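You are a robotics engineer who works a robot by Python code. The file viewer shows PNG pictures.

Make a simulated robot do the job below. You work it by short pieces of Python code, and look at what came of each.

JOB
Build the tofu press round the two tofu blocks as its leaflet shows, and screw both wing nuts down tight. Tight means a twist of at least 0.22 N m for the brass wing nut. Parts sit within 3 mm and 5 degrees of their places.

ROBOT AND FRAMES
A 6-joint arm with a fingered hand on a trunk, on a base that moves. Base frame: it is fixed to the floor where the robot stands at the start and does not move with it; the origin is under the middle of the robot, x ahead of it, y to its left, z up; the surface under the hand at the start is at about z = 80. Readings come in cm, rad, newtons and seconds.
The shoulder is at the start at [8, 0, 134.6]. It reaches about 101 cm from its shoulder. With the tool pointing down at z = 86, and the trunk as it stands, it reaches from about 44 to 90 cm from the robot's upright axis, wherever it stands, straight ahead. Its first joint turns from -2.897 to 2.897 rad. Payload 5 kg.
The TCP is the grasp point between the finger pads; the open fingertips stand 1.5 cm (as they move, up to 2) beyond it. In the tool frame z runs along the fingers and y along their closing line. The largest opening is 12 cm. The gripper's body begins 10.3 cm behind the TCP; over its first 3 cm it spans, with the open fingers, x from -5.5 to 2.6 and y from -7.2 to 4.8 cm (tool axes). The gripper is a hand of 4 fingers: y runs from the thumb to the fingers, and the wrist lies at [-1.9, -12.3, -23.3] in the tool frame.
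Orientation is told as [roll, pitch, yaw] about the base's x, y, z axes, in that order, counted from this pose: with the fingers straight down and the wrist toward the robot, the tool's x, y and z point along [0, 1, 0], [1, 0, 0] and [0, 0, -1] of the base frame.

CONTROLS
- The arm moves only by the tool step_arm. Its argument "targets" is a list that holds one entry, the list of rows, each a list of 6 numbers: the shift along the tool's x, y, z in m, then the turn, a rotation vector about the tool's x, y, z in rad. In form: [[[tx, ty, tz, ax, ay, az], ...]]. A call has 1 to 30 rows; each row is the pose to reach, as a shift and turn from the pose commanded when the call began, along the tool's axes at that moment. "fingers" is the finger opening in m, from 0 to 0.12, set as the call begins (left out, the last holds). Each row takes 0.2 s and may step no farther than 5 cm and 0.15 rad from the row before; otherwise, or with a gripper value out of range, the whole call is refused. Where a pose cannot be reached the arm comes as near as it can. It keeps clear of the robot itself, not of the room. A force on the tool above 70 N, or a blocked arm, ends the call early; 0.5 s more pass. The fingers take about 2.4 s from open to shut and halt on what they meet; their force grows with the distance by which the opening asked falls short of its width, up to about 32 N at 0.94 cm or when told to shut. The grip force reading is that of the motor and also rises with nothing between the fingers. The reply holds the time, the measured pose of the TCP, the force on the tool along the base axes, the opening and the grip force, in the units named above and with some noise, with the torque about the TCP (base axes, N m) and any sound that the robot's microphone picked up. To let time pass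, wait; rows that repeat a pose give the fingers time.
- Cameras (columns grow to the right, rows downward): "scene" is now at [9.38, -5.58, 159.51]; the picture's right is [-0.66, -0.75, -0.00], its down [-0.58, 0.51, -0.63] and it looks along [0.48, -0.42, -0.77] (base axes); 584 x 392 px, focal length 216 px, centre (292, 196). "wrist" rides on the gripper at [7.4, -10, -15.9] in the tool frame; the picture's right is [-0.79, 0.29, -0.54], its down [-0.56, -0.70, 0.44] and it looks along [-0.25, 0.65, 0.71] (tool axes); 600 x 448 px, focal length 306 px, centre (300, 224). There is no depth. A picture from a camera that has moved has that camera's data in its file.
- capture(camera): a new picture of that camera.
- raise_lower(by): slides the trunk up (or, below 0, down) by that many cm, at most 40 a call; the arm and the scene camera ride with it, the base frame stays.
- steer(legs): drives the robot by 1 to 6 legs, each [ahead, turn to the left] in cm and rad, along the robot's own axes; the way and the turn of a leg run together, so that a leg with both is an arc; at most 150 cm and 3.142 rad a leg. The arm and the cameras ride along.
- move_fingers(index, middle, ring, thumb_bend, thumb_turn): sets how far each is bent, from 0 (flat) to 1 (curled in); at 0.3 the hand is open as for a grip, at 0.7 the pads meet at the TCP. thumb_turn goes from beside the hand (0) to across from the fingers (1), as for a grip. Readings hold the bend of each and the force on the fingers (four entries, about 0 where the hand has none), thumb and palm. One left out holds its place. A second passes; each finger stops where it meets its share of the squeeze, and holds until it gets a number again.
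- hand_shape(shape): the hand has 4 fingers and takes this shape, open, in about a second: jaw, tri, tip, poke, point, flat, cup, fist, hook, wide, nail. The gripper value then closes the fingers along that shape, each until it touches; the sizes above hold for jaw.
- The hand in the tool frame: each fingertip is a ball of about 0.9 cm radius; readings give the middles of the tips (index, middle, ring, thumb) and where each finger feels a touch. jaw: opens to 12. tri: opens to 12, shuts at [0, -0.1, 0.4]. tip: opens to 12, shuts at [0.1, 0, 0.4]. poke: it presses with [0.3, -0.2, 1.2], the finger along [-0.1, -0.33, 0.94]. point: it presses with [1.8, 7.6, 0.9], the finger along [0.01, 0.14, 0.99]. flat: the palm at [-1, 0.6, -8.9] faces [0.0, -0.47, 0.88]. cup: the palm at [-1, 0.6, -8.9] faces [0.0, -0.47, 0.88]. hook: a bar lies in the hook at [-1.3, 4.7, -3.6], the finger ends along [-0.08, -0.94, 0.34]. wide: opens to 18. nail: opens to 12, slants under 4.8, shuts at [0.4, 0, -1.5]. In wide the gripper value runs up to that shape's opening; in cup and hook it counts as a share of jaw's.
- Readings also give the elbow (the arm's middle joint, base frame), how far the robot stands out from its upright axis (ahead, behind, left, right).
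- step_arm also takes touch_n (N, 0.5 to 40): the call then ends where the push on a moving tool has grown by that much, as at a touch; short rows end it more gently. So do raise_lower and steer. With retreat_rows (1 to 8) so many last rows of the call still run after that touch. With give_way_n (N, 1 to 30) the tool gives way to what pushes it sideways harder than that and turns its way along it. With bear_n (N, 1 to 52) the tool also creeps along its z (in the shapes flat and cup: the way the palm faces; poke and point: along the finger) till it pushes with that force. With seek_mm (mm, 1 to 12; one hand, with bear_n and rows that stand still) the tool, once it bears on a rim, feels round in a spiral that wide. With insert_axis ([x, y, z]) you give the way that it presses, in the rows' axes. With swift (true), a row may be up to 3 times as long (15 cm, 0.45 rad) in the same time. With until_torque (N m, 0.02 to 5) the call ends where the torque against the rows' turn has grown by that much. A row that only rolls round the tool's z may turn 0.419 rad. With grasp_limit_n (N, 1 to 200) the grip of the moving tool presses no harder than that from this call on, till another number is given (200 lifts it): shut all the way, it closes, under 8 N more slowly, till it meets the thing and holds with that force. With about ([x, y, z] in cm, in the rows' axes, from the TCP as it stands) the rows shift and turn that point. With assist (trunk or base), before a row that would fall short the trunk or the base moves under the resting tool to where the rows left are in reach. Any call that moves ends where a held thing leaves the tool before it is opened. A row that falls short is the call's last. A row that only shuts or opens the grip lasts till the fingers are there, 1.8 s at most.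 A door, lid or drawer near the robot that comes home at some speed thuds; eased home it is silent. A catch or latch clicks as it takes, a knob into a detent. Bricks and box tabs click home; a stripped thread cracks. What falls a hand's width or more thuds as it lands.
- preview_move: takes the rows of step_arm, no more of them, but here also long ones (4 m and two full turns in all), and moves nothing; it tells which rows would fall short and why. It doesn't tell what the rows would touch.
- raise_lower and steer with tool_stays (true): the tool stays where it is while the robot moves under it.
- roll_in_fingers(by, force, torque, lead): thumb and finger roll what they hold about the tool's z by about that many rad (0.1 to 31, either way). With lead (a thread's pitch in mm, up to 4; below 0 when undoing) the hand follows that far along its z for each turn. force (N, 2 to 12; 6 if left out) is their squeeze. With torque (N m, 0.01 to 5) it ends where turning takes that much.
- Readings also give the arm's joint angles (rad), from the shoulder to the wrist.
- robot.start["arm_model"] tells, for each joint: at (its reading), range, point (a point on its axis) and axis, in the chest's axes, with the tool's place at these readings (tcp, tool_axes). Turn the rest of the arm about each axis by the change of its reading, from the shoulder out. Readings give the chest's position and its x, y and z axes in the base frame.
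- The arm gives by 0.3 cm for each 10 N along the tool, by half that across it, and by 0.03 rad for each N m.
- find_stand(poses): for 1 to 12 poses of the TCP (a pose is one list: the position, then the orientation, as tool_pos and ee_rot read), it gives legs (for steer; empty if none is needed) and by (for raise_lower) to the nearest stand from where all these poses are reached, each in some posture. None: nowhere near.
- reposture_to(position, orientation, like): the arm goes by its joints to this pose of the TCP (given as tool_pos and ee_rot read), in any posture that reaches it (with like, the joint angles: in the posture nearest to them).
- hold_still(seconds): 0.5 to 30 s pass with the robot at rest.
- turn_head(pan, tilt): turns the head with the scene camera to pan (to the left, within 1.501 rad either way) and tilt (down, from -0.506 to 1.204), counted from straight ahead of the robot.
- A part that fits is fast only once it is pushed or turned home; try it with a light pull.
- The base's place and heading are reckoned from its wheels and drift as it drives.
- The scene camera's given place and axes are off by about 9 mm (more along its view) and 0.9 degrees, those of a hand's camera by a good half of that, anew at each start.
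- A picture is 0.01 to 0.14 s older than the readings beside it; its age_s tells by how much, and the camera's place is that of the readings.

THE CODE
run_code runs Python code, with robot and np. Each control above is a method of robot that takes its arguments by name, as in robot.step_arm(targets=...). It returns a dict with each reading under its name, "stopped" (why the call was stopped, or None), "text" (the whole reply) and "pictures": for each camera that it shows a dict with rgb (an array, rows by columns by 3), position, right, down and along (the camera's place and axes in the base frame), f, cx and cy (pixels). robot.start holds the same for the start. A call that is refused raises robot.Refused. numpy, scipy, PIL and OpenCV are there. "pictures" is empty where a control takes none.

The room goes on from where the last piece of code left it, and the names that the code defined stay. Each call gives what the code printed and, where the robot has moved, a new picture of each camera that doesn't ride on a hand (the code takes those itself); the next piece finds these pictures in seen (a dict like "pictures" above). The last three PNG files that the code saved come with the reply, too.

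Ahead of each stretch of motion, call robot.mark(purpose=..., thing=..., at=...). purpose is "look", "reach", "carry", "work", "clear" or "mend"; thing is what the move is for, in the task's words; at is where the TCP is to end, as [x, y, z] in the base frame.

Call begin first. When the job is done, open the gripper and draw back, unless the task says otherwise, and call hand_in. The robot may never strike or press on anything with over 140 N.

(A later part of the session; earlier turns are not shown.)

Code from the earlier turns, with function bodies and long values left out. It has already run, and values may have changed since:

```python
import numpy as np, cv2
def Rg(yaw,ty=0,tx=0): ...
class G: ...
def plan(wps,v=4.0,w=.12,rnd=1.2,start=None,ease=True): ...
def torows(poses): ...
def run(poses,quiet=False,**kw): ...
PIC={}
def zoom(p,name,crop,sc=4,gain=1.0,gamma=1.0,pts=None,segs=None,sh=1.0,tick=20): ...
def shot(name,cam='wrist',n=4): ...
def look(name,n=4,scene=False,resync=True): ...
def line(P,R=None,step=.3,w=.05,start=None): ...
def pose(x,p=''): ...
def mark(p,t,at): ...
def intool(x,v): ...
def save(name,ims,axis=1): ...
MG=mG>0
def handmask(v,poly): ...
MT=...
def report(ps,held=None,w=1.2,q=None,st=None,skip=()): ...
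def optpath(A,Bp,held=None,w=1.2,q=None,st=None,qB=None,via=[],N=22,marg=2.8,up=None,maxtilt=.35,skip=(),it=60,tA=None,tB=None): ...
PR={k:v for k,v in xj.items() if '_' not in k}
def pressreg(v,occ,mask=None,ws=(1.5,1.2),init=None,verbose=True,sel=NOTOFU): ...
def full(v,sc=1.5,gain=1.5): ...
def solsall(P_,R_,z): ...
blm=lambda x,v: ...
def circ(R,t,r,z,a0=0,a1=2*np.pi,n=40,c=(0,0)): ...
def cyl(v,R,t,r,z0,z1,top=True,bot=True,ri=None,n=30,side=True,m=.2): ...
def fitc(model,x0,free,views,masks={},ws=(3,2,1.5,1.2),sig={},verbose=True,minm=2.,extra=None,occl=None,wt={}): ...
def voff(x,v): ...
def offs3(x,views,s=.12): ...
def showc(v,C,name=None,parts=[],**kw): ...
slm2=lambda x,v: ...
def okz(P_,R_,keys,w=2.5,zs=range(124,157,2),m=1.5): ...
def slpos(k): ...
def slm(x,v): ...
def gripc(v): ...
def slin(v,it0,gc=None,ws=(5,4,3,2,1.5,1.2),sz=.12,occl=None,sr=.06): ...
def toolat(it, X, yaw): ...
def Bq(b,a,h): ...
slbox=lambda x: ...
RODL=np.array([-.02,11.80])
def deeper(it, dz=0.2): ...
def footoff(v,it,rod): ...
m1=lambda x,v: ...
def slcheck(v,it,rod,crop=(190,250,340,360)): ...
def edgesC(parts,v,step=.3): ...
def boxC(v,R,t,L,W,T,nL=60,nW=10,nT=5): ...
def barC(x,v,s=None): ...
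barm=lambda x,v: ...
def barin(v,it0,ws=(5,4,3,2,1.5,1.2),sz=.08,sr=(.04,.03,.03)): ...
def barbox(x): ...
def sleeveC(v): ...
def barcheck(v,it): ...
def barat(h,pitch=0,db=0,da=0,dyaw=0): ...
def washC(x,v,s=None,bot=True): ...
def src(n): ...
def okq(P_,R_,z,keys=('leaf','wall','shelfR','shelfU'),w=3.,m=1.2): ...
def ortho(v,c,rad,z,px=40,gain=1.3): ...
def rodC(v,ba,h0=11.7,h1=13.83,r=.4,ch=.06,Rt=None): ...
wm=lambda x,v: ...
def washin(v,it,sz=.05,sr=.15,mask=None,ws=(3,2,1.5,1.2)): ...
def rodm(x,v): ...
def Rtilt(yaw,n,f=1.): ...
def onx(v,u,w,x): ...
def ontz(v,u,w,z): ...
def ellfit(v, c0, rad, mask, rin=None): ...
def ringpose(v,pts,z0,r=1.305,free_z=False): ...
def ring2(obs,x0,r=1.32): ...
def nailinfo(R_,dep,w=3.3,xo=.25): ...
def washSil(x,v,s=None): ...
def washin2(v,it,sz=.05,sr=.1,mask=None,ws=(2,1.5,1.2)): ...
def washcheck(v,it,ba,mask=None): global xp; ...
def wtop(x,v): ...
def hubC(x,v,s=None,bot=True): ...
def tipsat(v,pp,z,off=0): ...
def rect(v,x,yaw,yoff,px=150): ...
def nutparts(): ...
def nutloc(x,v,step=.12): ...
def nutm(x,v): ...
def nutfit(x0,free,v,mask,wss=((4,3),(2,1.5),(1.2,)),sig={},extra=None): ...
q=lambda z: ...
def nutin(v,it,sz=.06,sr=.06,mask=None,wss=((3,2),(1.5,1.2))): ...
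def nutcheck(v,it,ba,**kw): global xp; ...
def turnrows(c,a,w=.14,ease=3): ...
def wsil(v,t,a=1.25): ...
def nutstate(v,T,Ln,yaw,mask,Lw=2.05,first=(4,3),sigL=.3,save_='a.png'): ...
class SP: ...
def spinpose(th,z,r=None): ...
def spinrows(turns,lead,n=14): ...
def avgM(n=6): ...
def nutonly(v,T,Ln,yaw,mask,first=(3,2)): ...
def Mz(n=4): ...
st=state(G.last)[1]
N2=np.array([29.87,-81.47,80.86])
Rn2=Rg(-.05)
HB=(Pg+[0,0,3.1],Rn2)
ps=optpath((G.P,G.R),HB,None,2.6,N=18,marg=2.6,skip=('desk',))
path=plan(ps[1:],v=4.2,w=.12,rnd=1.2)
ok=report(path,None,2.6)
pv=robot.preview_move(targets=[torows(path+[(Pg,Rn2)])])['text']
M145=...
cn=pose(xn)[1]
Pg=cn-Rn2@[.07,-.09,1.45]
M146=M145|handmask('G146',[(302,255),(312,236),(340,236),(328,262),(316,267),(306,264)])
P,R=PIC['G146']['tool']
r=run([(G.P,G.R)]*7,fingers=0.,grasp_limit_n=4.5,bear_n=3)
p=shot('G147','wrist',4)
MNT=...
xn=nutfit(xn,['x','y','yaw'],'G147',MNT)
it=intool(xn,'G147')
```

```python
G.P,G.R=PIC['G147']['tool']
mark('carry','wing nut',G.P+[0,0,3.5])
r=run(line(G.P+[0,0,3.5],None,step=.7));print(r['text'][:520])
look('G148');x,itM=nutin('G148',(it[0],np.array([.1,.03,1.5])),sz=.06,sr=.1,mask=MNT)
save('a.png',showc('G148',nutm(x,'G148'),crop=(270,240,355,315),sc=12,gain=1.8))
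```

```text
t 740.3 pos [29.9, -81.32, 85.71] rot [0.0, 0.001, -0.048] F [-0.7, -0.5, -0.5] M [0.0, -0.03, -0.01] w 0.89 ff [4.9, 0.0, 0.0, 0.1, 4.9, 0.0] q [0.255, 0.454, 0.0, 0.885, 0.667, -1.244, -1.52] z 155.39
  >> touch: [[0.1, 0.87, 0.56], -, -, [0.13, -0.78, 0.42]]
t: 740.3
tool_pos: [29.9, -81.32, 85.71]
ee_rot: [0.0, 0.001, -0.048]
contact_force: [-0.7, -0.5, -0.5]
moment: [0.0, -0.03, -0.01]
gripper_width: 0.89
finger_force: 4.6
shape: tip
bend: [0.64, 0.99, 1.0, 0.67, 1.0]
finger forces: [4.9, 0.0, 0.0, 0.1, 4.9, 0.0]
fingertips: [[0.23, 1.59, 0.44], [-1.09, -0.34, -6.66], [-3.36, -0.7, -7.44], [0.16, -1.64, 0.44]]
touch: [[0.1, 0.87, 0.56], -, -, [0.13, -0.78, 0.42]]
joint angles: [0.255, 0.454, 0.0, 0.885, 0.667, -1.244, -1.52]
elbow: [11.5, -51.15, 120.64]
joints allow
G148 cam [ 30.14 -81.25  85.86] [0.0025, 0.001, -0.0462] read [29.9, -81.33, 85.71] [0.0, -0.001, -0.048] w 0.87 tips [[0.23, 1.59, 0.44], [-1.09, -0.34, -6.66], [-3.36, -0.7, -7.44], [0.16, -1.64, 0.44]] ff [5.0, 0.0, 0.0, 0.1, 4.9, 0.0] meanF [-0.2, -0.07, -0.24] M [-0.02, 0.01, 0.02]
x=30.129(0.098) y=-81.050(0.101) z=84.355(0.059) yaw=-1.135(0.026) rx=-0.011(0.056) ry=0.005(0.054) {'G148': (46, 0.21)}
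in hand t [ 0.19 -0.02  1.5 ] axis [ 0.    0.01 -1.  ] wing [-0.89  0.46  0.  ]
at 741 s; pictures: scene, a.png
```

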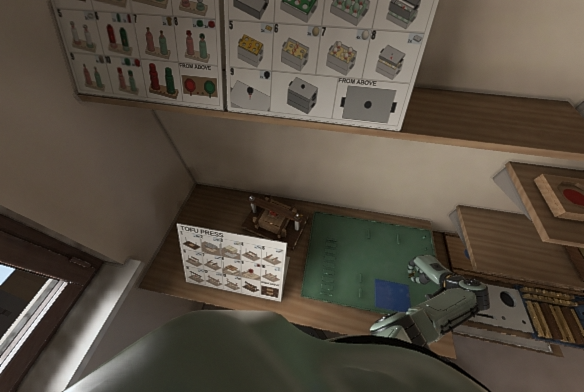

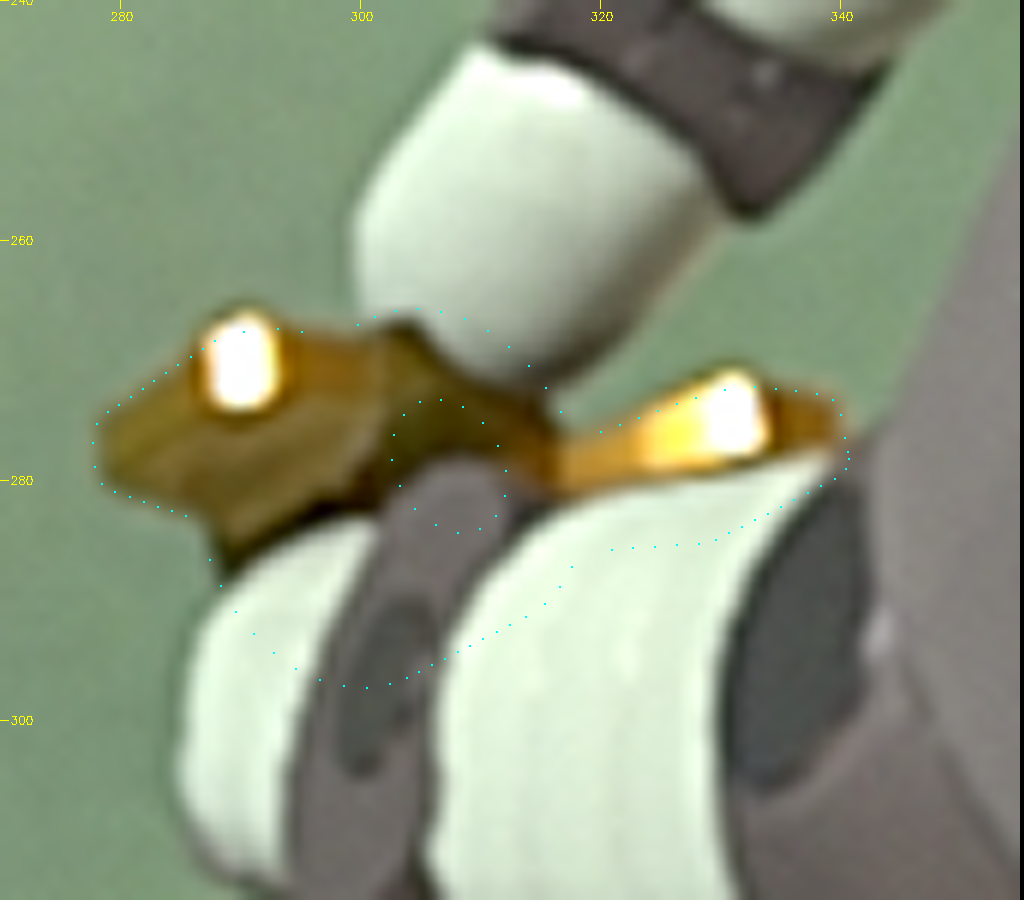

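```python
itM=(itM[0],np.array([.18,0.,1.52]));G.reg=pose(PR)
HB=toolat(itM,Bq(*RODL,13.85+3.0),1.12)
held=np.array([[.18+s*1.3*-.89,s*1.3*.46,.4,1.1] for s in(-1,0,1)])
ps=optpath((G.P,G.R),HB,held,1.5,N=26,marg=3.,via=[(np.array([55,-48,101.]),Rg(.45))],skip=('desk',),up=np.array([0,0,-1.]),maxtilt=.1)
path=plan(ps[1:],v=3.2,w=.1,rnd=1.6)
ok=report(path,held,1.5);print(ok);print(np.round([p[0] for p in path],1))
pv=robot.preview_move(targets=[torows(path[:30])])['text'];print(pv[:200])
```

```text
opt cost 35.3 pen 0.00
rows 28 mdq 0.10 q4min 0.88 |q6|max 1.60 {'desk': '3.1(row0,held)', 'rodR': '3.3(row17,hand6)', 'rodL': '3.0(row27,held)', 'nutR': '2.9(row17,held)'} qend [-1.11  0.72  0.    0.88  0.61 -1.34 -1.2 ]
True
[[ 30.5 -80.9  86. ]
 [ 31.4 -79.8  86.5]
 [ 32.9 -78.1  87.2]
 [ 34.9 -75.8  88.2]
 [ 36.9 -73.6  89.2]
 [ 38.9 -71.2  90.3]
 [ 40.8 -68.9  91.3]
 [ 42.7 -66.5  92.3]
 [ 44.6 -64.1  93.4]
 [ 46.5 -61.8  94.4]
 [ 48.3 -59.4  95.4]
 [ 50.1 -57.   96.4]
 [ 52.  -54.5  97.4]
 [ 53.8 -52.1  98.3]
 [ 55.5 -49.6  99.1]
 [ 57.4 -47.1  99.9]
 [ 59.1 -44.5 100.6]
 [ 60.9 -41.9 101.1]
 [ 62.6 -39.3 101.4]
 [ 64.4 -36.6 101.6]
 [ 66.1 -34.  101.7]
 [ 67.7 -31.3 101.7]
 [ 69.4 -28.5 101.6]
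 [ 71.  -25.7 101.4]
 [ 72.5 -23.  101.3]
 [ 73.7 -20.9 101.2]
 [ 74.4 -19.6 101.1]
 [ 74.7 -19.1 101.1]]
every row is in reach
fingertips at the last pose, as now bent (base frame): [[75.3, -18.0, 100.4], [75.6, -20.3, 107.5], [77.4, -21.7, 108.4], [74.0, -20.9, 100.5]]
at 741 s; pictures: scene
```

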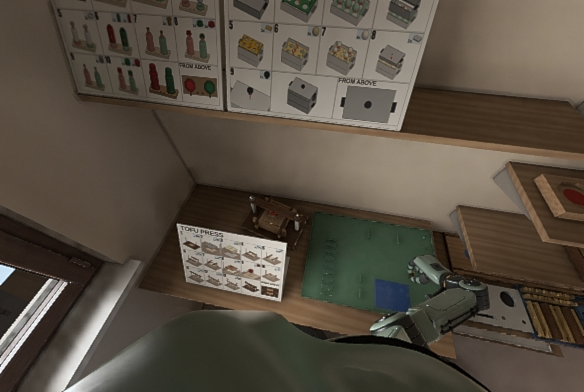

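```python
mark('carry','wing nut',toolat(itM,Bq(*RODL,12.3),1.12)[0])
r=run(path)
look('G149');save('b.png',full('G149',2));x,itM2=nutin('G149',itM,sz=.04,sr=.06,mask=MNT)
MNN2=MG|MT|MNT|handmask('G149',[(275,260),(345,260),(345,300),(275,300)])
xp=pressreg('G149',[],MNN2);T=Bq(*RODL,13.85)
xr=fitc(rodm,dict(x=T[0],y=T[1],z=T[2]),['x','y'],['G149'],{'G149':MNT},ws=(2,1.5,1.2))
print('pred',T,'nut',pose(x)[1],pose(x)[0][:,2])
save('a.png',showc('G149',np.vstack([nutm(x,'G149'),rodm(xr,'G149'),wsil('G149',np.array([xr['x'],xr['y'],T[2]-2.05]))]),crop=(240,250,350,330),sc=11,gain=1.8))
```

```text
t 746.8 pos [74.97, -19.49, 100.88] rot [0.006, -0.007, 1.115] F [-0.8, 0.2, 0.3] M [0.02, -0.04, 0.0] w 1.01 ff [4.7, 0.0, 0.0, 0.1, 4.6, 0.0] q [-1.101, 0.723, 0.0, 0.862, 0.606, -1.328, -1.208] z 155.4
  >> touch: [[0.05, 0.84, 0.47], -, -, [0.13, -0.88, 0.42]]
G149 cam [ 74.8  -19.34 100.88] [0.0055, -0.005, 1.1156] read [74.95, -19.52, 100.88] [0.006, -0.007, 1.115] w 1.01 tips [[0.22, 1.43, 0.51], [-1.09, -0.34, -6.66], [-3.36, -0.7, -7.44], [0.05, -1.6, 0.41]] ff [4.6, 0.1, 0.1, 0.1, 4.6, 0.0] meanF [-0.29, 0.08, -0.25] M [-0.01, 0.01, 0.01]
x=74.653(0.079) y=-19.281(0.085) z=99.359(0.040) yaw=0.019(0.026) rx=-0.013(0.047) ry=0.006(0.042) {'G149': (48, 0.22)}
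in hand t [ 0.15 -0.02  1.52] axis [ 0.01  0.02 -1.  ] wing [-0.89  0.46  0.  ]
G149_x=-0.138(0.033) G149_y=0.231(0.032) G149_z=0.223(0.060) G149_i=0.001(0.002) G149_j=0.001(0.002) G149_k=-0.001(0.002) {'G149': (986, 0.42)}
x=74.282(0.061) y=-18.882(0.051) {'G149': (40, 0.31)}
pred [ 74.38 -18.79  96.81] nut [ 74.65 -19.28  99.36] [0.01 0.01 1.  ]
at 747 s; pictures: scene, b.png, a.png
```

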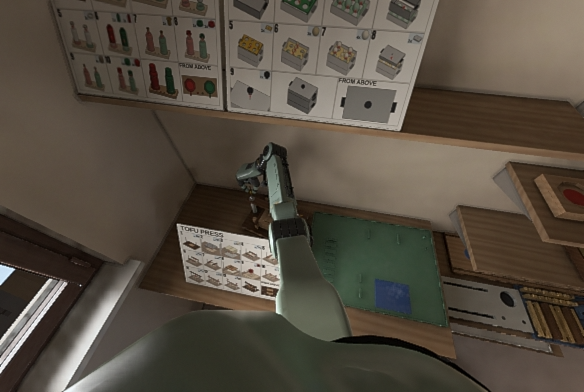

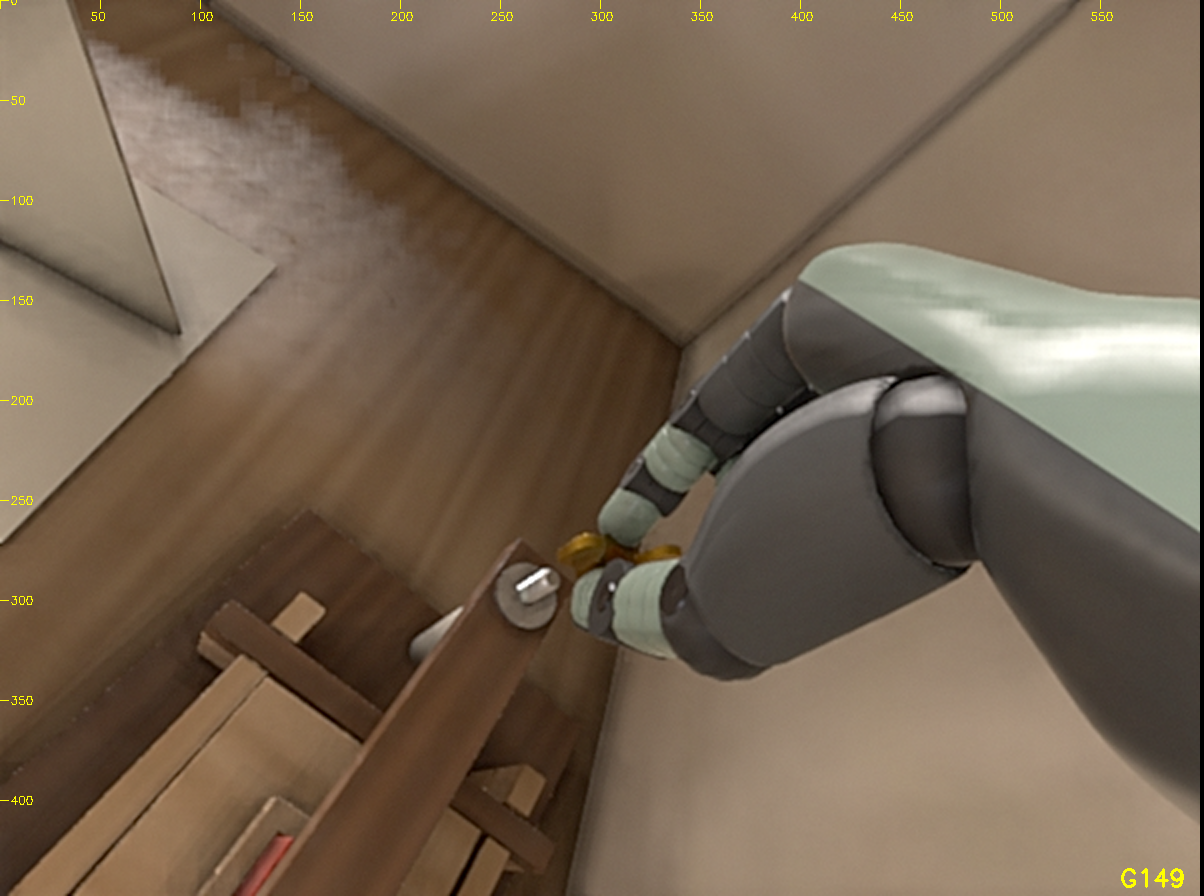

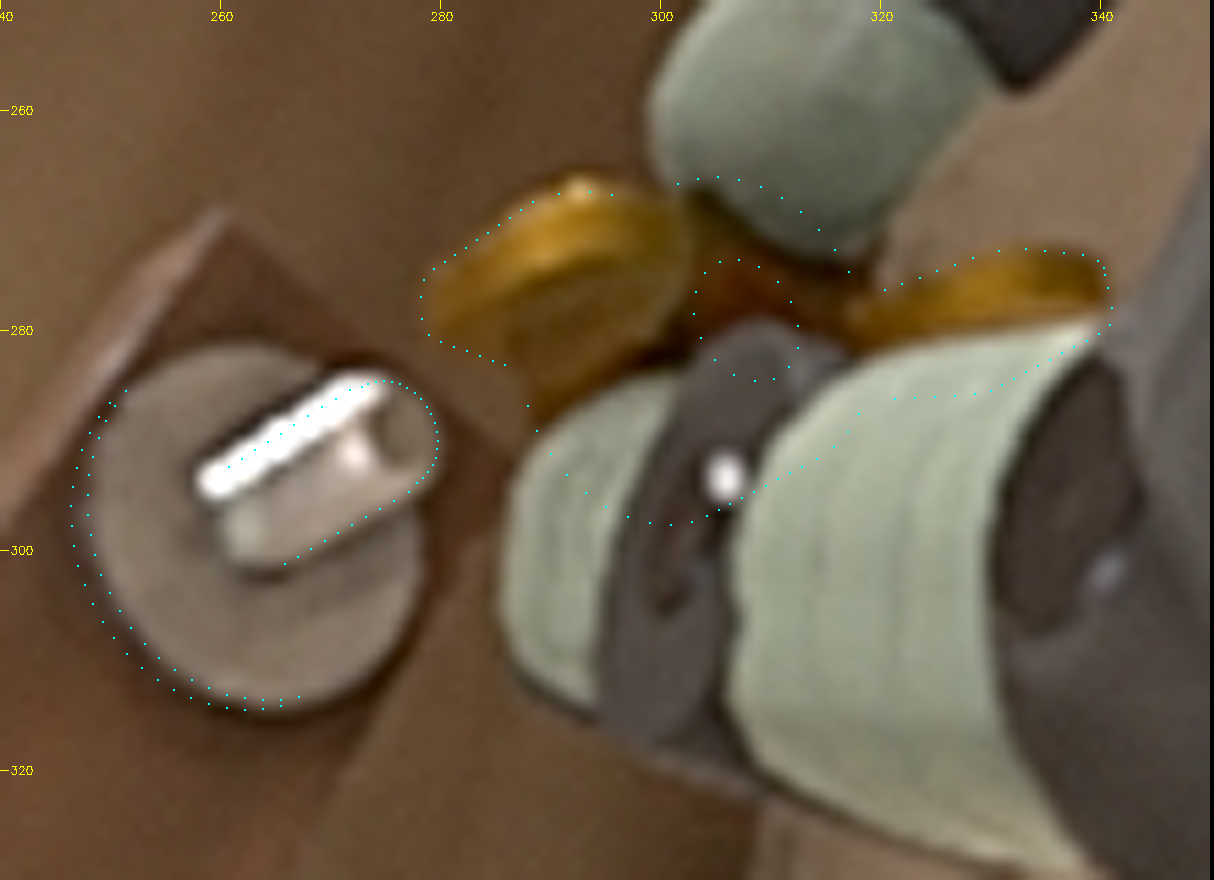

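```python
itM=itM2;d=np.array([-.31,.44,0])
r=run(plan([(G.P+d+[0,0,-.8],G.R),(G.P+d+[0,0,-2.1],G.R)],v=.6,rnd=.8))
look('G150')
def nutcheck2(v,it,ba,**kw):
    global xp
    x,i2=nutin(v,it,mask=MNT,**kw);xp=pressreg(v,[],MNN2)
    T=Bq(*ba,13.82);print('nut',pose(x)[1],pose(x)[0][:,2],'yaw %.3f'%x['yaw'],'rod(reg)',T,'diff',pose(x)[1]-T,'regoff',G.regoff)
    xr=dict(x=T[0],y=T[1],z=T[2])
    save('a.png',[showc(v,np.vstack([nutm(x,v),rodm(xr,v),wsil(v,T-[0,0,2.])]),crop=(255,245,350,320),sc=8,gain=2),zoom(PIC[v],None,(255,245,350,320),8,2,.8)]);return x,i2
x,it2=nutcheck2('G150',itM,RODL,sz=.02,sr=.03)
```

```text
t 748.9 pos [74.45, -19.06, 98.73] rot [0.006, -0.007, 1.115] F [0.0, 0.0, -0.8] M [-0.02, 0.0, 0.01] w 1.01 ff [4.6, 0.0, 0.1, 0.0, 4.5, 0.0] q [-1.108, 0.716, 0.0, 0.812, 0.614, -1.278, -1.236] z 155.4
  >> touch: [[0.18, 0.91, 0.57], -, -, [0.02, -0.84, 0.42]]
G150 cam [ 74.51 -18.93  98.85] [0.0054, -0.0039, 1.1129] read [74.45, -19.06, 98.73] [0.006, -0.007, 1.115] w 1.01 tips [[0.22, 1.43, 0.51], [-1.09, -0.34, -6.66], [-3.36, -0.7, -7.44], [0.05, -1.6, 0.41]] ff [4.5, 0.0, 0.0, 0.0, 4.6, 0.1] meanF [0.12, 0.43, -0.55] M [0.0, 0.0, 0.01]
x=74.357(0.066) y=-18.859(0.058) z=97.329(0.020) yaw=0.028(0.022) rx=-0.016(0.028) ry=0.008(0.026) {'G150': (47, 0.18)}
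in hand t [ 0.16 -0.01  1.52] axis [ 0.01  0.02 -1.  ] wing [-0.88  0.47  0.  ]
G150_x=-0.002(0.032) G150_y=0.162(0.029) G150_z=0.181(0.058) G150_i=-0.000(0.003) G150_j=0.000(0.002) G150_k=0.000(0.002) {'G150': (699, 0.43)}
nut [ 74.36 -18.86  97.33] [0.01 0.02 1.  ] yaw 0.028 rod(reg) [ 74.52 -18.86  96.74] diff [-0.16  0.    0.59] regoff [-0.    0.16  0.18]
at 749 s; pictures: scene, a.png
```

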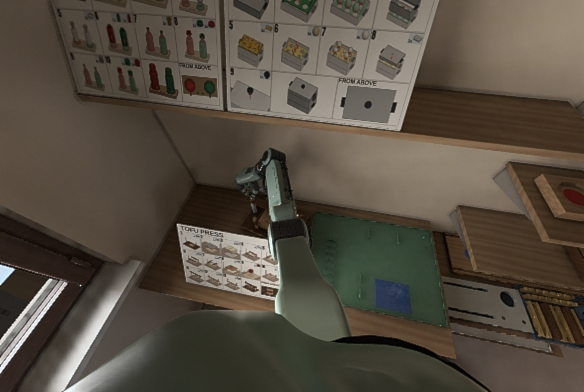

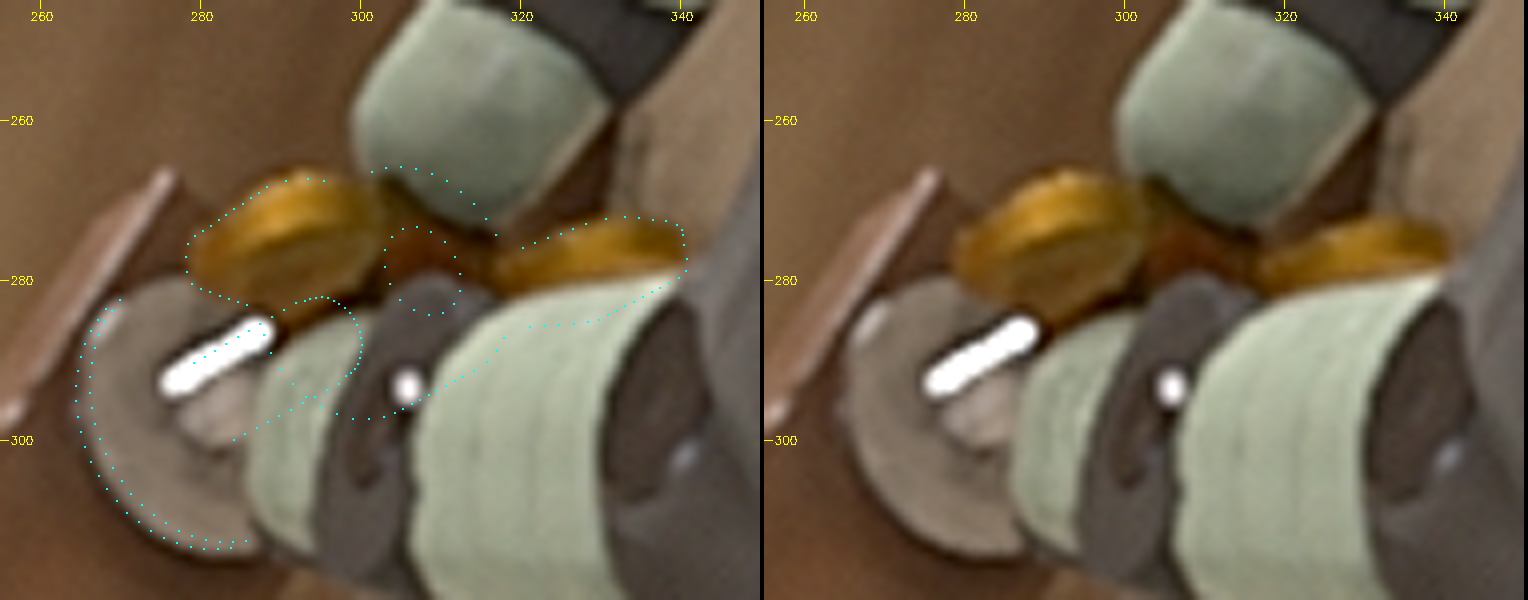

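```python
P0=G.P.copy();d=np.array([.08,-.06,0])
zs=np.r_[-np.arange(.1,.95,.1),-np.arange(1.1,1.9,.2),-np.arange(1.9,2.55,.1)]
r=run([(P0+d+[0,0,z],G.R) for z in zs],touch_n=2.);print(r['text'][:560])
look('G151');x,it2=nutcheck2('G151',itM,RODL,sz=.04,sr=.05)
```

```text
t 753.6 pos [74.47, -19.2, 96.6] rot [0.006, -0.007, 1.115] F [0.1, 1.4, -1.6] M [0.04, 0.01, 0.03] w 0.99 ff [5.3, 0.0, 0.1, 0.0, 4.2, 0.1] q [-1.107, 0.742, 0.0, 0.7, 0.632, -1.208, -1.29] z 155.4
  >> touch: [[0.13, 0.91, 0.52], -, -, [0.07, -0.78, 0.37]]
  >> stopped in row 19: the force on the tool changed by as much as was asked; the commanded pose now lies on the row's line, as far along as the tool got
t: 753.6
tool_pos: [74.47, -19.2, 96.6]
ee_rot: [0.006, -0.007, 1.115]
contact_force: [0.1, 1.4, -1.6]
moment: [0.04, 0.01, 0.03]
gripper_width: 0.99
finger_force: 4.3
shape: tip
bend: [0.64, 0.99, 1.0, 0.67, 1.0]
finger forces: [5.3, 0.0, 0.1, 0.0, 4.2, 0.1]
fingertips: [[0.21, 1.59, 0.53], [-1.09, -0.34, -6.66], [-3.36, -0.7, -7.44], [0.05, -1.6, 0.41]]
touch: [[0.13, 0.91, 0.52], -, -, [0.07, -0.78, 0.37]]
joint angles: [-1.107, 0.742, 0.0, 0.7, 0.632, -1.208, -1.29]
elbow: [37.86, -30.63, 127.92]
joints allow a turn about the tool's z of: [2.443, -0.
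G151 cam [ 74.48 -19.22  96.6 ] [0.0053, -0.0043, 1.1167] read [74.47, -19.2, 96.6] [0.006, -0.007, 1.115] w 0.98 tips [[0.21, 1.59, 0.53], [-1.09, -0.34, -6.66], [-3.36, -0.7, -7.44], [0.05, -1.6, 0.41]] ff [5.1, 0.1, 0.1, 0.0, 4.2, 0.1] meanF [-0.84, 1.35, -0.94] M [0.02, -0.02, -0.02]
x=74.284(0.082) y=-19.132(0.080) z=95.084(0.040) yaw=0.026(0.026) rx=-0.018(0.041) ry=0.002(0.039) {'G151': (51, 0.25)}
in hand t [ 0.2  -0.02  1.52] axis [ 0.01  0.02 -1.  ] wing [-0.89  0.46 -0.  ]
G151_x=-0.166(0.026) G151_y=-0.058(0.023) G151_z=0.148(0.052) G151_i=0.001(0.002) G151_j=0.001(0.002) G151_k=-0.001(0.002) {'G151': (761, 0.43)}
nut [ 74.28 -19.13  95.08] [0.   0.02 1.  ] yaw 0.026 rod(reg) [ 74.36 -19.08  96.7 ] diff [-0.07 -0.05 -1.62] regoff [-0.17 -0.06  0.15]
at 754 s; pictures: scene, a.png
```

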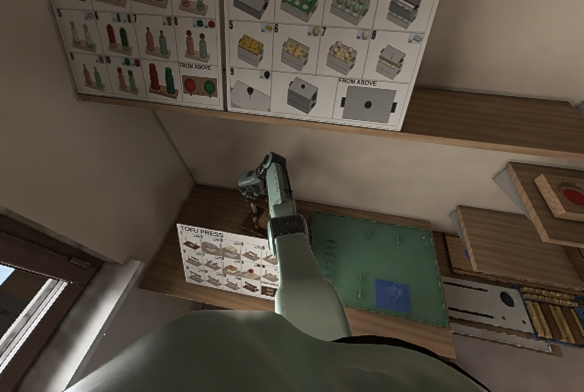

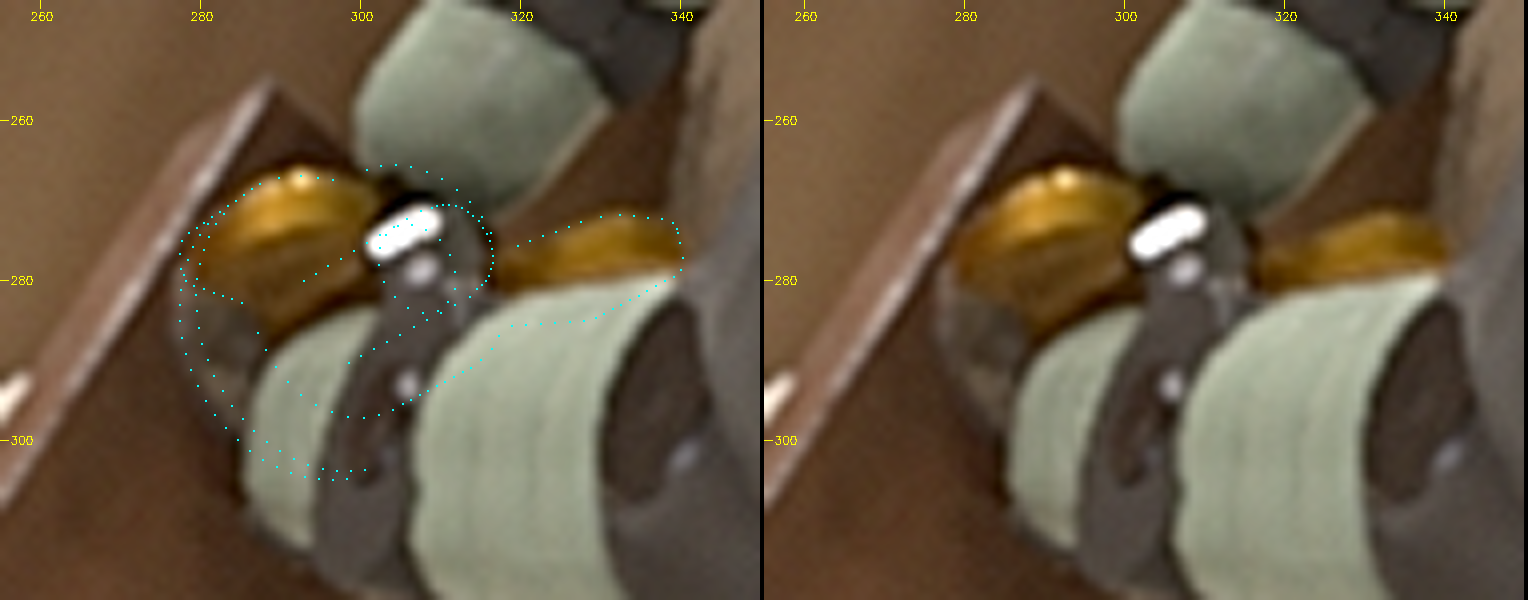

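```python
dd=np.array([-.02,.03,0]);G.P=G.P;c=G.P+G.R@[.17,-.02,1.]
path=[(p+dd,R_) for p,R_ in turnrows(c,2.1,.13)];print(report(path,None,1.2,skip=('rodL','bar','slL')))
pv=robot.preview_move(targets=[torows(path)])['text'];print(pv[:100])
if pv.startswith('every row'):
    mark('work','wing nut',path[-1][0])
    r=run([path[0]]+path,bear_n=3,until_torque=.15,grasp_limit_n=7,fingers=0.);print(r['text'][:560])
    look('G152');x,it2=nutcheck2('G152',it2,RODL,sz=.04,sr=.04)
```

```text
rows 19 mdq 0.18 q4min 0.75 |q6|max 1.37 {} qend [-1.46  0.65  0.    0.87 -0.64 -1.37  1.4 ]
True
every row is in reach
fingertips at the last pose, as now bent (base frame): [[75.3, -20.4, 96.1], [
t 758.5 pos [74.36, -19.13, 96.44] rot [0.02, -0.007, -0.98] F [2.9, 1.4, 2.8] M [0.01, 0.01, 0.02] w 0.8 ff [8.3, 0.1, 0.1, 0.0, 7.8, 0.1] q [-1.456, 0.648, 0.0, 0.869, -0.639, -1.36, 1.408] z 155.38
  >> touch: [[0.08, 0.89, 0.44], -, -, [0.29, -0.93, 0.43]]
t: 758.5
tool_pos: [74.36, -19.13, 96.44]
ee_rot: [0.02, -0.007, -0.98]
contact_force: [2.9, 1.4, 2.8]
moment: [0.01, 0.01, 0.02]
gripper_width: 0.8
finger_force: 6.9
shape: tip
bend: [0.65, 1.0, 1.0, 0.68, 1.0]
finger forces: [8.3, 0.1, 0.1, 0.0, 7.8, 0.1]
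fingertips: [[0.13, 1.51, 0.55], [-1.04, -0.27, -6.89], [-3.32, -0.53, -7.69], [0.13, -1.58, 0.39]]
touch: [[0.08, 0.89, 0.44], -, -, [0.29, -0.93, 0.43]]
joint angles: [-1.456, 0.648, 0.0, 0.869, -0.639, -1.36, 1.408]
elbow: [33.75, -21.21, 125.27]
joints allow a turn about the tool's z of: [0.349, -
G152 cam [ 74.41 -19.16  96.48] [0.0178, -0.0038, -0.9812] read [74.35, -19.13, 96.43] [0.017, -0.007, -0.983] w 0.8 tips [[0.13, 1.51, 0.55], [-1.04, -0.27, -6.89], [-3.32, -0.53, -7.69], [0.13, -1.58, 0.39]] ff [8.5, 0.1, 0.0, 0.0, 7.8, 0.0] meanF [2.81, 2.13, 3.39] M [0.02, 0.0, 0.05]
x=74.619(0.068) y=-18.971(0.086) z=94.961(0.040) yaw=-2.059(0.027) rx=-0.011(0.035) ry=0.012(0.034) {'G152': (44, 0.34)}
in hand t [ 0.25 -0.05  1.52] axis [ 0.01  0.02 -1.  ] wing [-0.88  0.47 -0.  ]
G152_x=0.035(0.028) G152_y=0.029(0.033) G152_z=-0.013(0.053) G152_i=-0.002(0.002) G152_j=0.001(0.002) G152_k=-0.001(0.001) {'G152': (1236, 0.43)}
nut [ 74.62 -18.97  94.96] [ 0.   -0.02  1.  ] yaw -2.059 rod(reg) [ 74.56 -18.99  96.54] diff [ 0.06  0.02 -1.58] regoff [ 0.04  0.03 -0.01]
at 759 s; pictures: scene, a.png
```

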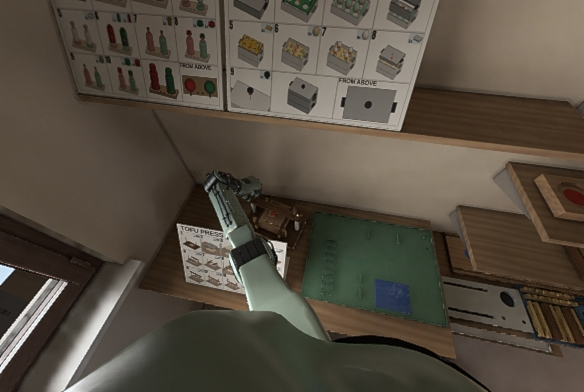

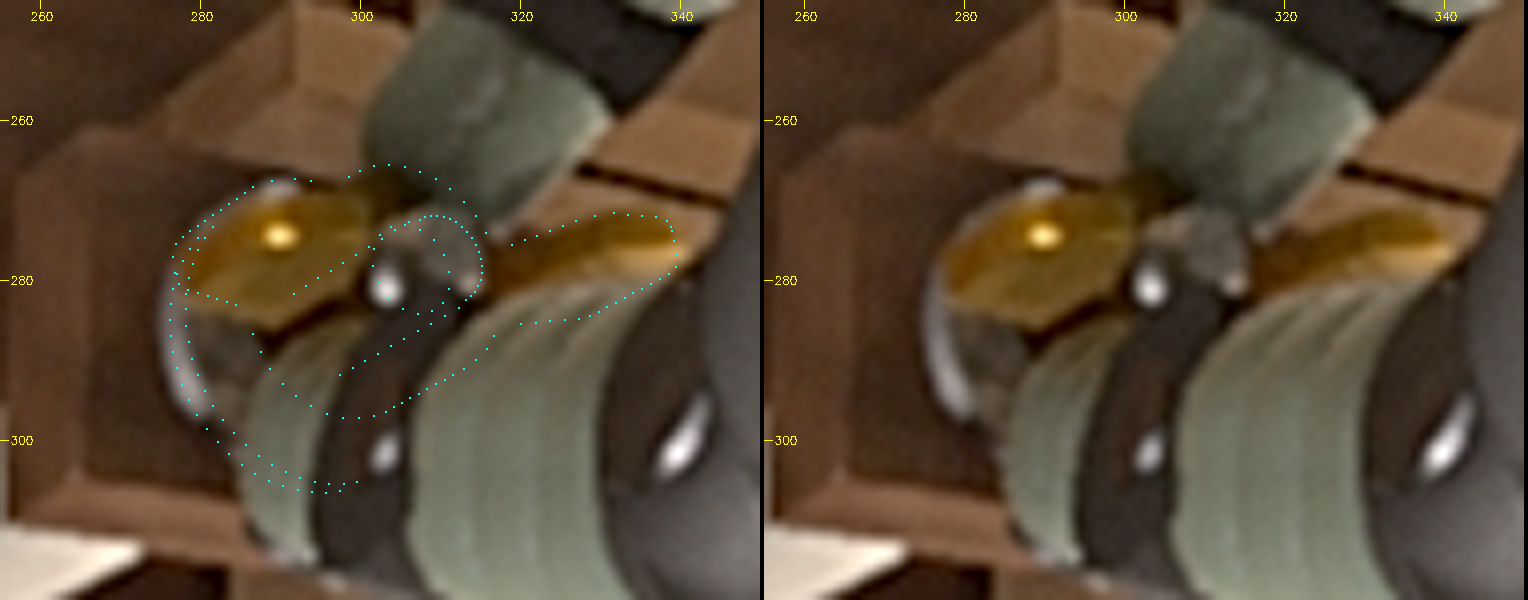

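```python
P0=G.P+[.05,.04,0]
r=run([(P0+[0,0,z],G.R) for z in(.1,.2,.3,.38,.45,.45,.45)]);print(r['text'][:420])
p=shot('G153','wrist',4);p['ep']=G.ep
save('a.png',[zoom(PIC[v],None,(265,250,350,315),9,2,.8) for v in('G152','G153')])
```

```text
t 760.4 pos [74.37, -19.22, 96.61] rot [0.014, -0.005, -0.988] F [3.1, 0.3, -3.1] M [0.0, -0.02, 0.05] w 0.78 ff [8.1, 0.0, 0.0, 0.0, 6.1, 0.1] q [-1.457, 0.653, 0.0, 0.867, -0.641, -1.368, 1.412] z 155.38
  >> mean force: [2.76, 0.53, -2.61]
  >> touch: [[0.12, 0.96, 0.46], -, -, [0.23, -0.72, 0.48]]
t: 760.4
tool_pos: [74.37, -19.22, 96.61]
ee_rot: [0.014, -0.005, -0.988]
contact_force: [3.1, 0.3, -3.1]
mean force: [2.76, 0.53, -2.61]
moment: [0.0, -0.02, 0.05]
gripper_width: 0.78
finger_force: 7.1
shape: tip
bend: [0.65, 1.0, 1.0, 0.68, 1.0]
finger forces: [8.1, 0.0, 0.0, 0.0, 6.1, 0.1]
fingertips: [[0.13, 1.51, 0.55], [-1.04, -0.27, -6.89], [-3.32, -0.53, -7.69], [0.02, -1.54, 0.43]]
touch: [[0.12, 0.96, 0.46]
at 760 s; pictures: scene, a.png
```

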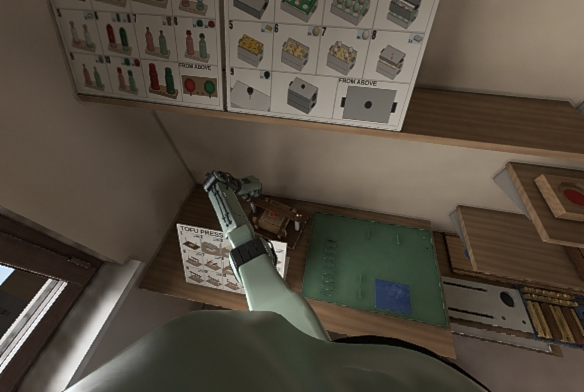

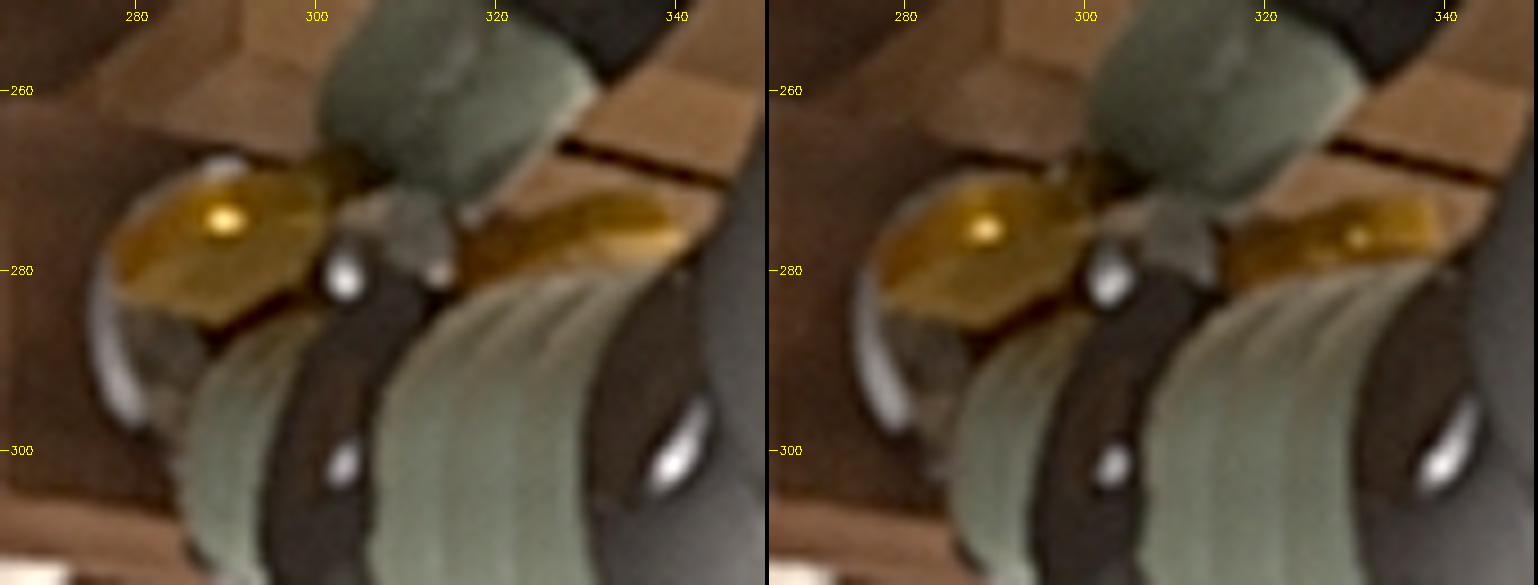

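```python
G.P,G.R=PIC['G153']['tool'];P0,Ra=G.P.copy(),G.R.copy()
SP.c=np.array([74.57,-19.0]);SP.R=Rg(.25);SP.r=1.97;SP.th=-.15;SP.z=96.56-1.6+1.9;BALL=np.array([.06,3.9,.47])
S0=spinpose(SP.th,SP.z)
mid=(np.r_[SP.c,SP.z+.45]-Rg(-.2)@[.1,.3,0],Rg(-.2))
path=[(P0+[0,0,-.1],Ra)]*2+plan([mid,S0],v=.7,w=.13,rnd=.9)
rows,ths,zs=spinrows(2.,.125)
print(report(path+rows,None,6.,skip=('rodL','bar','slL')))
pv=robot.preview_move(targets=[torows((path+rows)[:30])])['text'];print(pv[:30],len(path))
if pv.startswith('every row'):
    mark('reach','wing nut',S0[0]);r=run(path,fingers=.06)
    look('G154',resync=False);save('b.png',zoom(PIC['G154'],None,(220,180,400,380),5,1.6,.8))
    P,R=PIC['G154']['tool'];b=P+R@PIC['G154']['tips'][0];print(b,G.P)
    MI=MG|handmask('G154',[(304,248),(312,228),(340,215),(345,235),(330,254),(316,260),(306,256)])
    TL=np.r_[SP.c,96.56];ns=nutstate('G154',TL,1.6,-2.06,MI,Lw=2.05)
```

```text
rows 42 mdq 0.18 q4min 0.87 |q6|max 1.37 {} qend [-1.21  0.41  0.    1.29  0.11 -1.07 -0.18]
True
every row is in reach
fingerti 14
t 765.6 pos [72.71, -20.4, 97.27] rot [-0.007, 0.002, 0.25] F [-0.8, -0.1, 0.7] M [-0.02, 0.02, -0.01] w 5.8 ff [0.0, 0.0, 0.0, 0.0, 0.1, 0.0] q [-1.216, 0.415, 0.0, 1.297, 0.101, -1.075, -0.178] z 155.35
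G154 cam [ 72.62 -20.32  97.4 ] [-0.0046, 0.0041, 0.2488] read [72.71, -20.4, 97.27] [-0.006, 0.0, 0.246] w 5.8 tips [[0.01, 3.82, 0.43], [-1.14, -0.33, -5.6], [-3.26, -0.76, -6.57], [0.03, -3.97, 0.17]] ff [0.1, 0.0, 0.1, 0.0, 0.0, 0.1] meanF [-0.1, -0.06, 0.13] M [0.04, 0.0, 0.02]
[ 76.32 -19.37  96.95] [ 72.75 -20.32  97.33]
x=74.352(0.080) y=-18.968(0.042) Ln=1.602(0.135) yaw=-1.986(0.071) Lw=2.052(0.095) {'G154': (72, 0.24)}
at 766 s; pictures: scene, b.png, a.png
```

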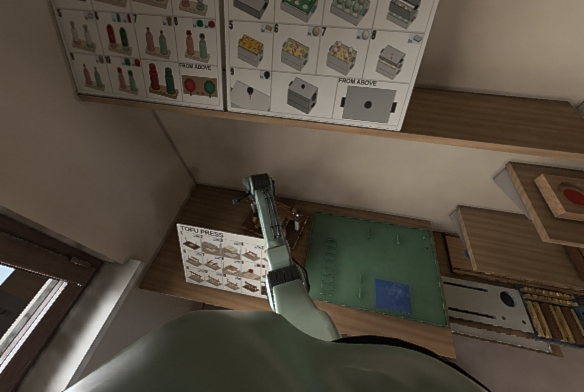

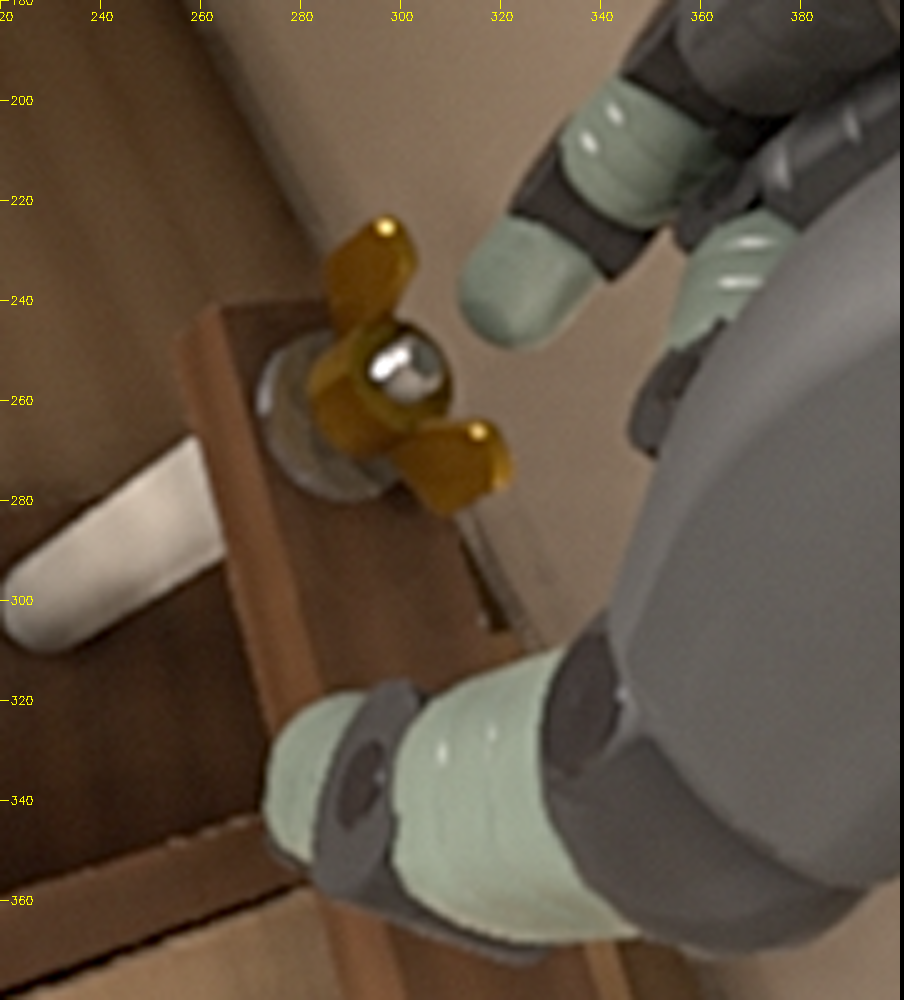

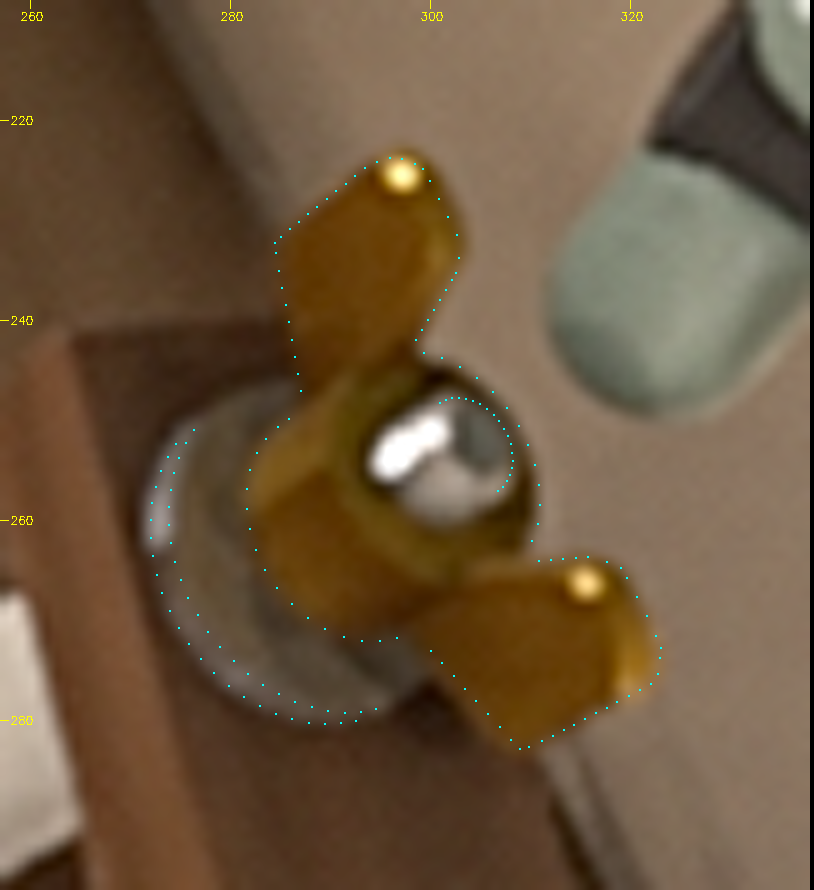

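```python
SP.c=SP.c+[-.02,.08];SP.z-=.05
rows,ths,zs=spinrows(2.,.115)
mark('work','wing nut',rows[-1][0]);r=run(rows,touch_n=6);print(r['text'][:560])
if not r['stopped']: SP.th,SP.z=ths[-1],zs[-1]
p=shot('G155','wrist',4);p['ep']=G.ep
MI=MG|handmask('G154',[(309,240),(320,220),(345,215),(345,235),(332,250),(320,252),(311,247)])
ns=nutstate('G155',TL,1.82,SP.th-.55,MI,Lw=2.05);P,R=p['tool'];b=P+R@np.array(G.last['fingertips'][0]);print(b[:2]-[ns['x'],ns['y']],SP.th%(2*np.pi))
```

```text
t 776.4 pos [72.58, -20.11, 97.14] rot [-0.004, 0.001, 0.257] F [0.0, 2.0, 0.4] M [0.03, -0.04, 0.04] w 6.17 ff [1.9, 0.0, 0.0, 0.0, 0.0, 0.1] q [-1.22, 0.414, 0.0, 1.293, 0.106, -1.07, -0.182] z 155.35
  >> touch: [[-0.53, 3.51, 0.48], -, -, -]
t: 776.4
tool_pos: [72.58, -20.11, 97.14]
ee_rot: [-0.004, 0.001, 0.257]
contact_force: [0.0, 2.0, 0.4]
moment: [0.03, -0.04, 0.04]
gripper_width: 6.17
finger_force: 0.1
shape: tip
bend: [0.48, 0.93, 0.95, 0.5, 1.0]
finger forces: [1.9, 0.0, 0.0, 0.0, 0.0, 0.1]
fingertips: [[-0.02, 3.98, 0.51], [-1.14, -0.33, -5.6], [-3.26, -0.76, -6.57], [0.03, -3.97, 0.17]]
touch: [[-0.53, 3.51, 0.48], -, -, -]
joint angles: [-1.22, 0.414, 0.0, 1.293, 0.106, -1.07, -0.182]
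elbow: [27.42, -28.32, 119.5]
joints allow a turn about the tool's z of: [1.745, -1.222]
trunk tr
x=74.540(0.094) y=-18.831(0.111) Ln=1.813(0.191) yaw=-13.196(0.070) Lw=2.051(0.096) {'G155': (38, 0.37)}
[ 2.04 -0.35] 6.133185307179586
at 776 s; pictures: scene, a.png
```

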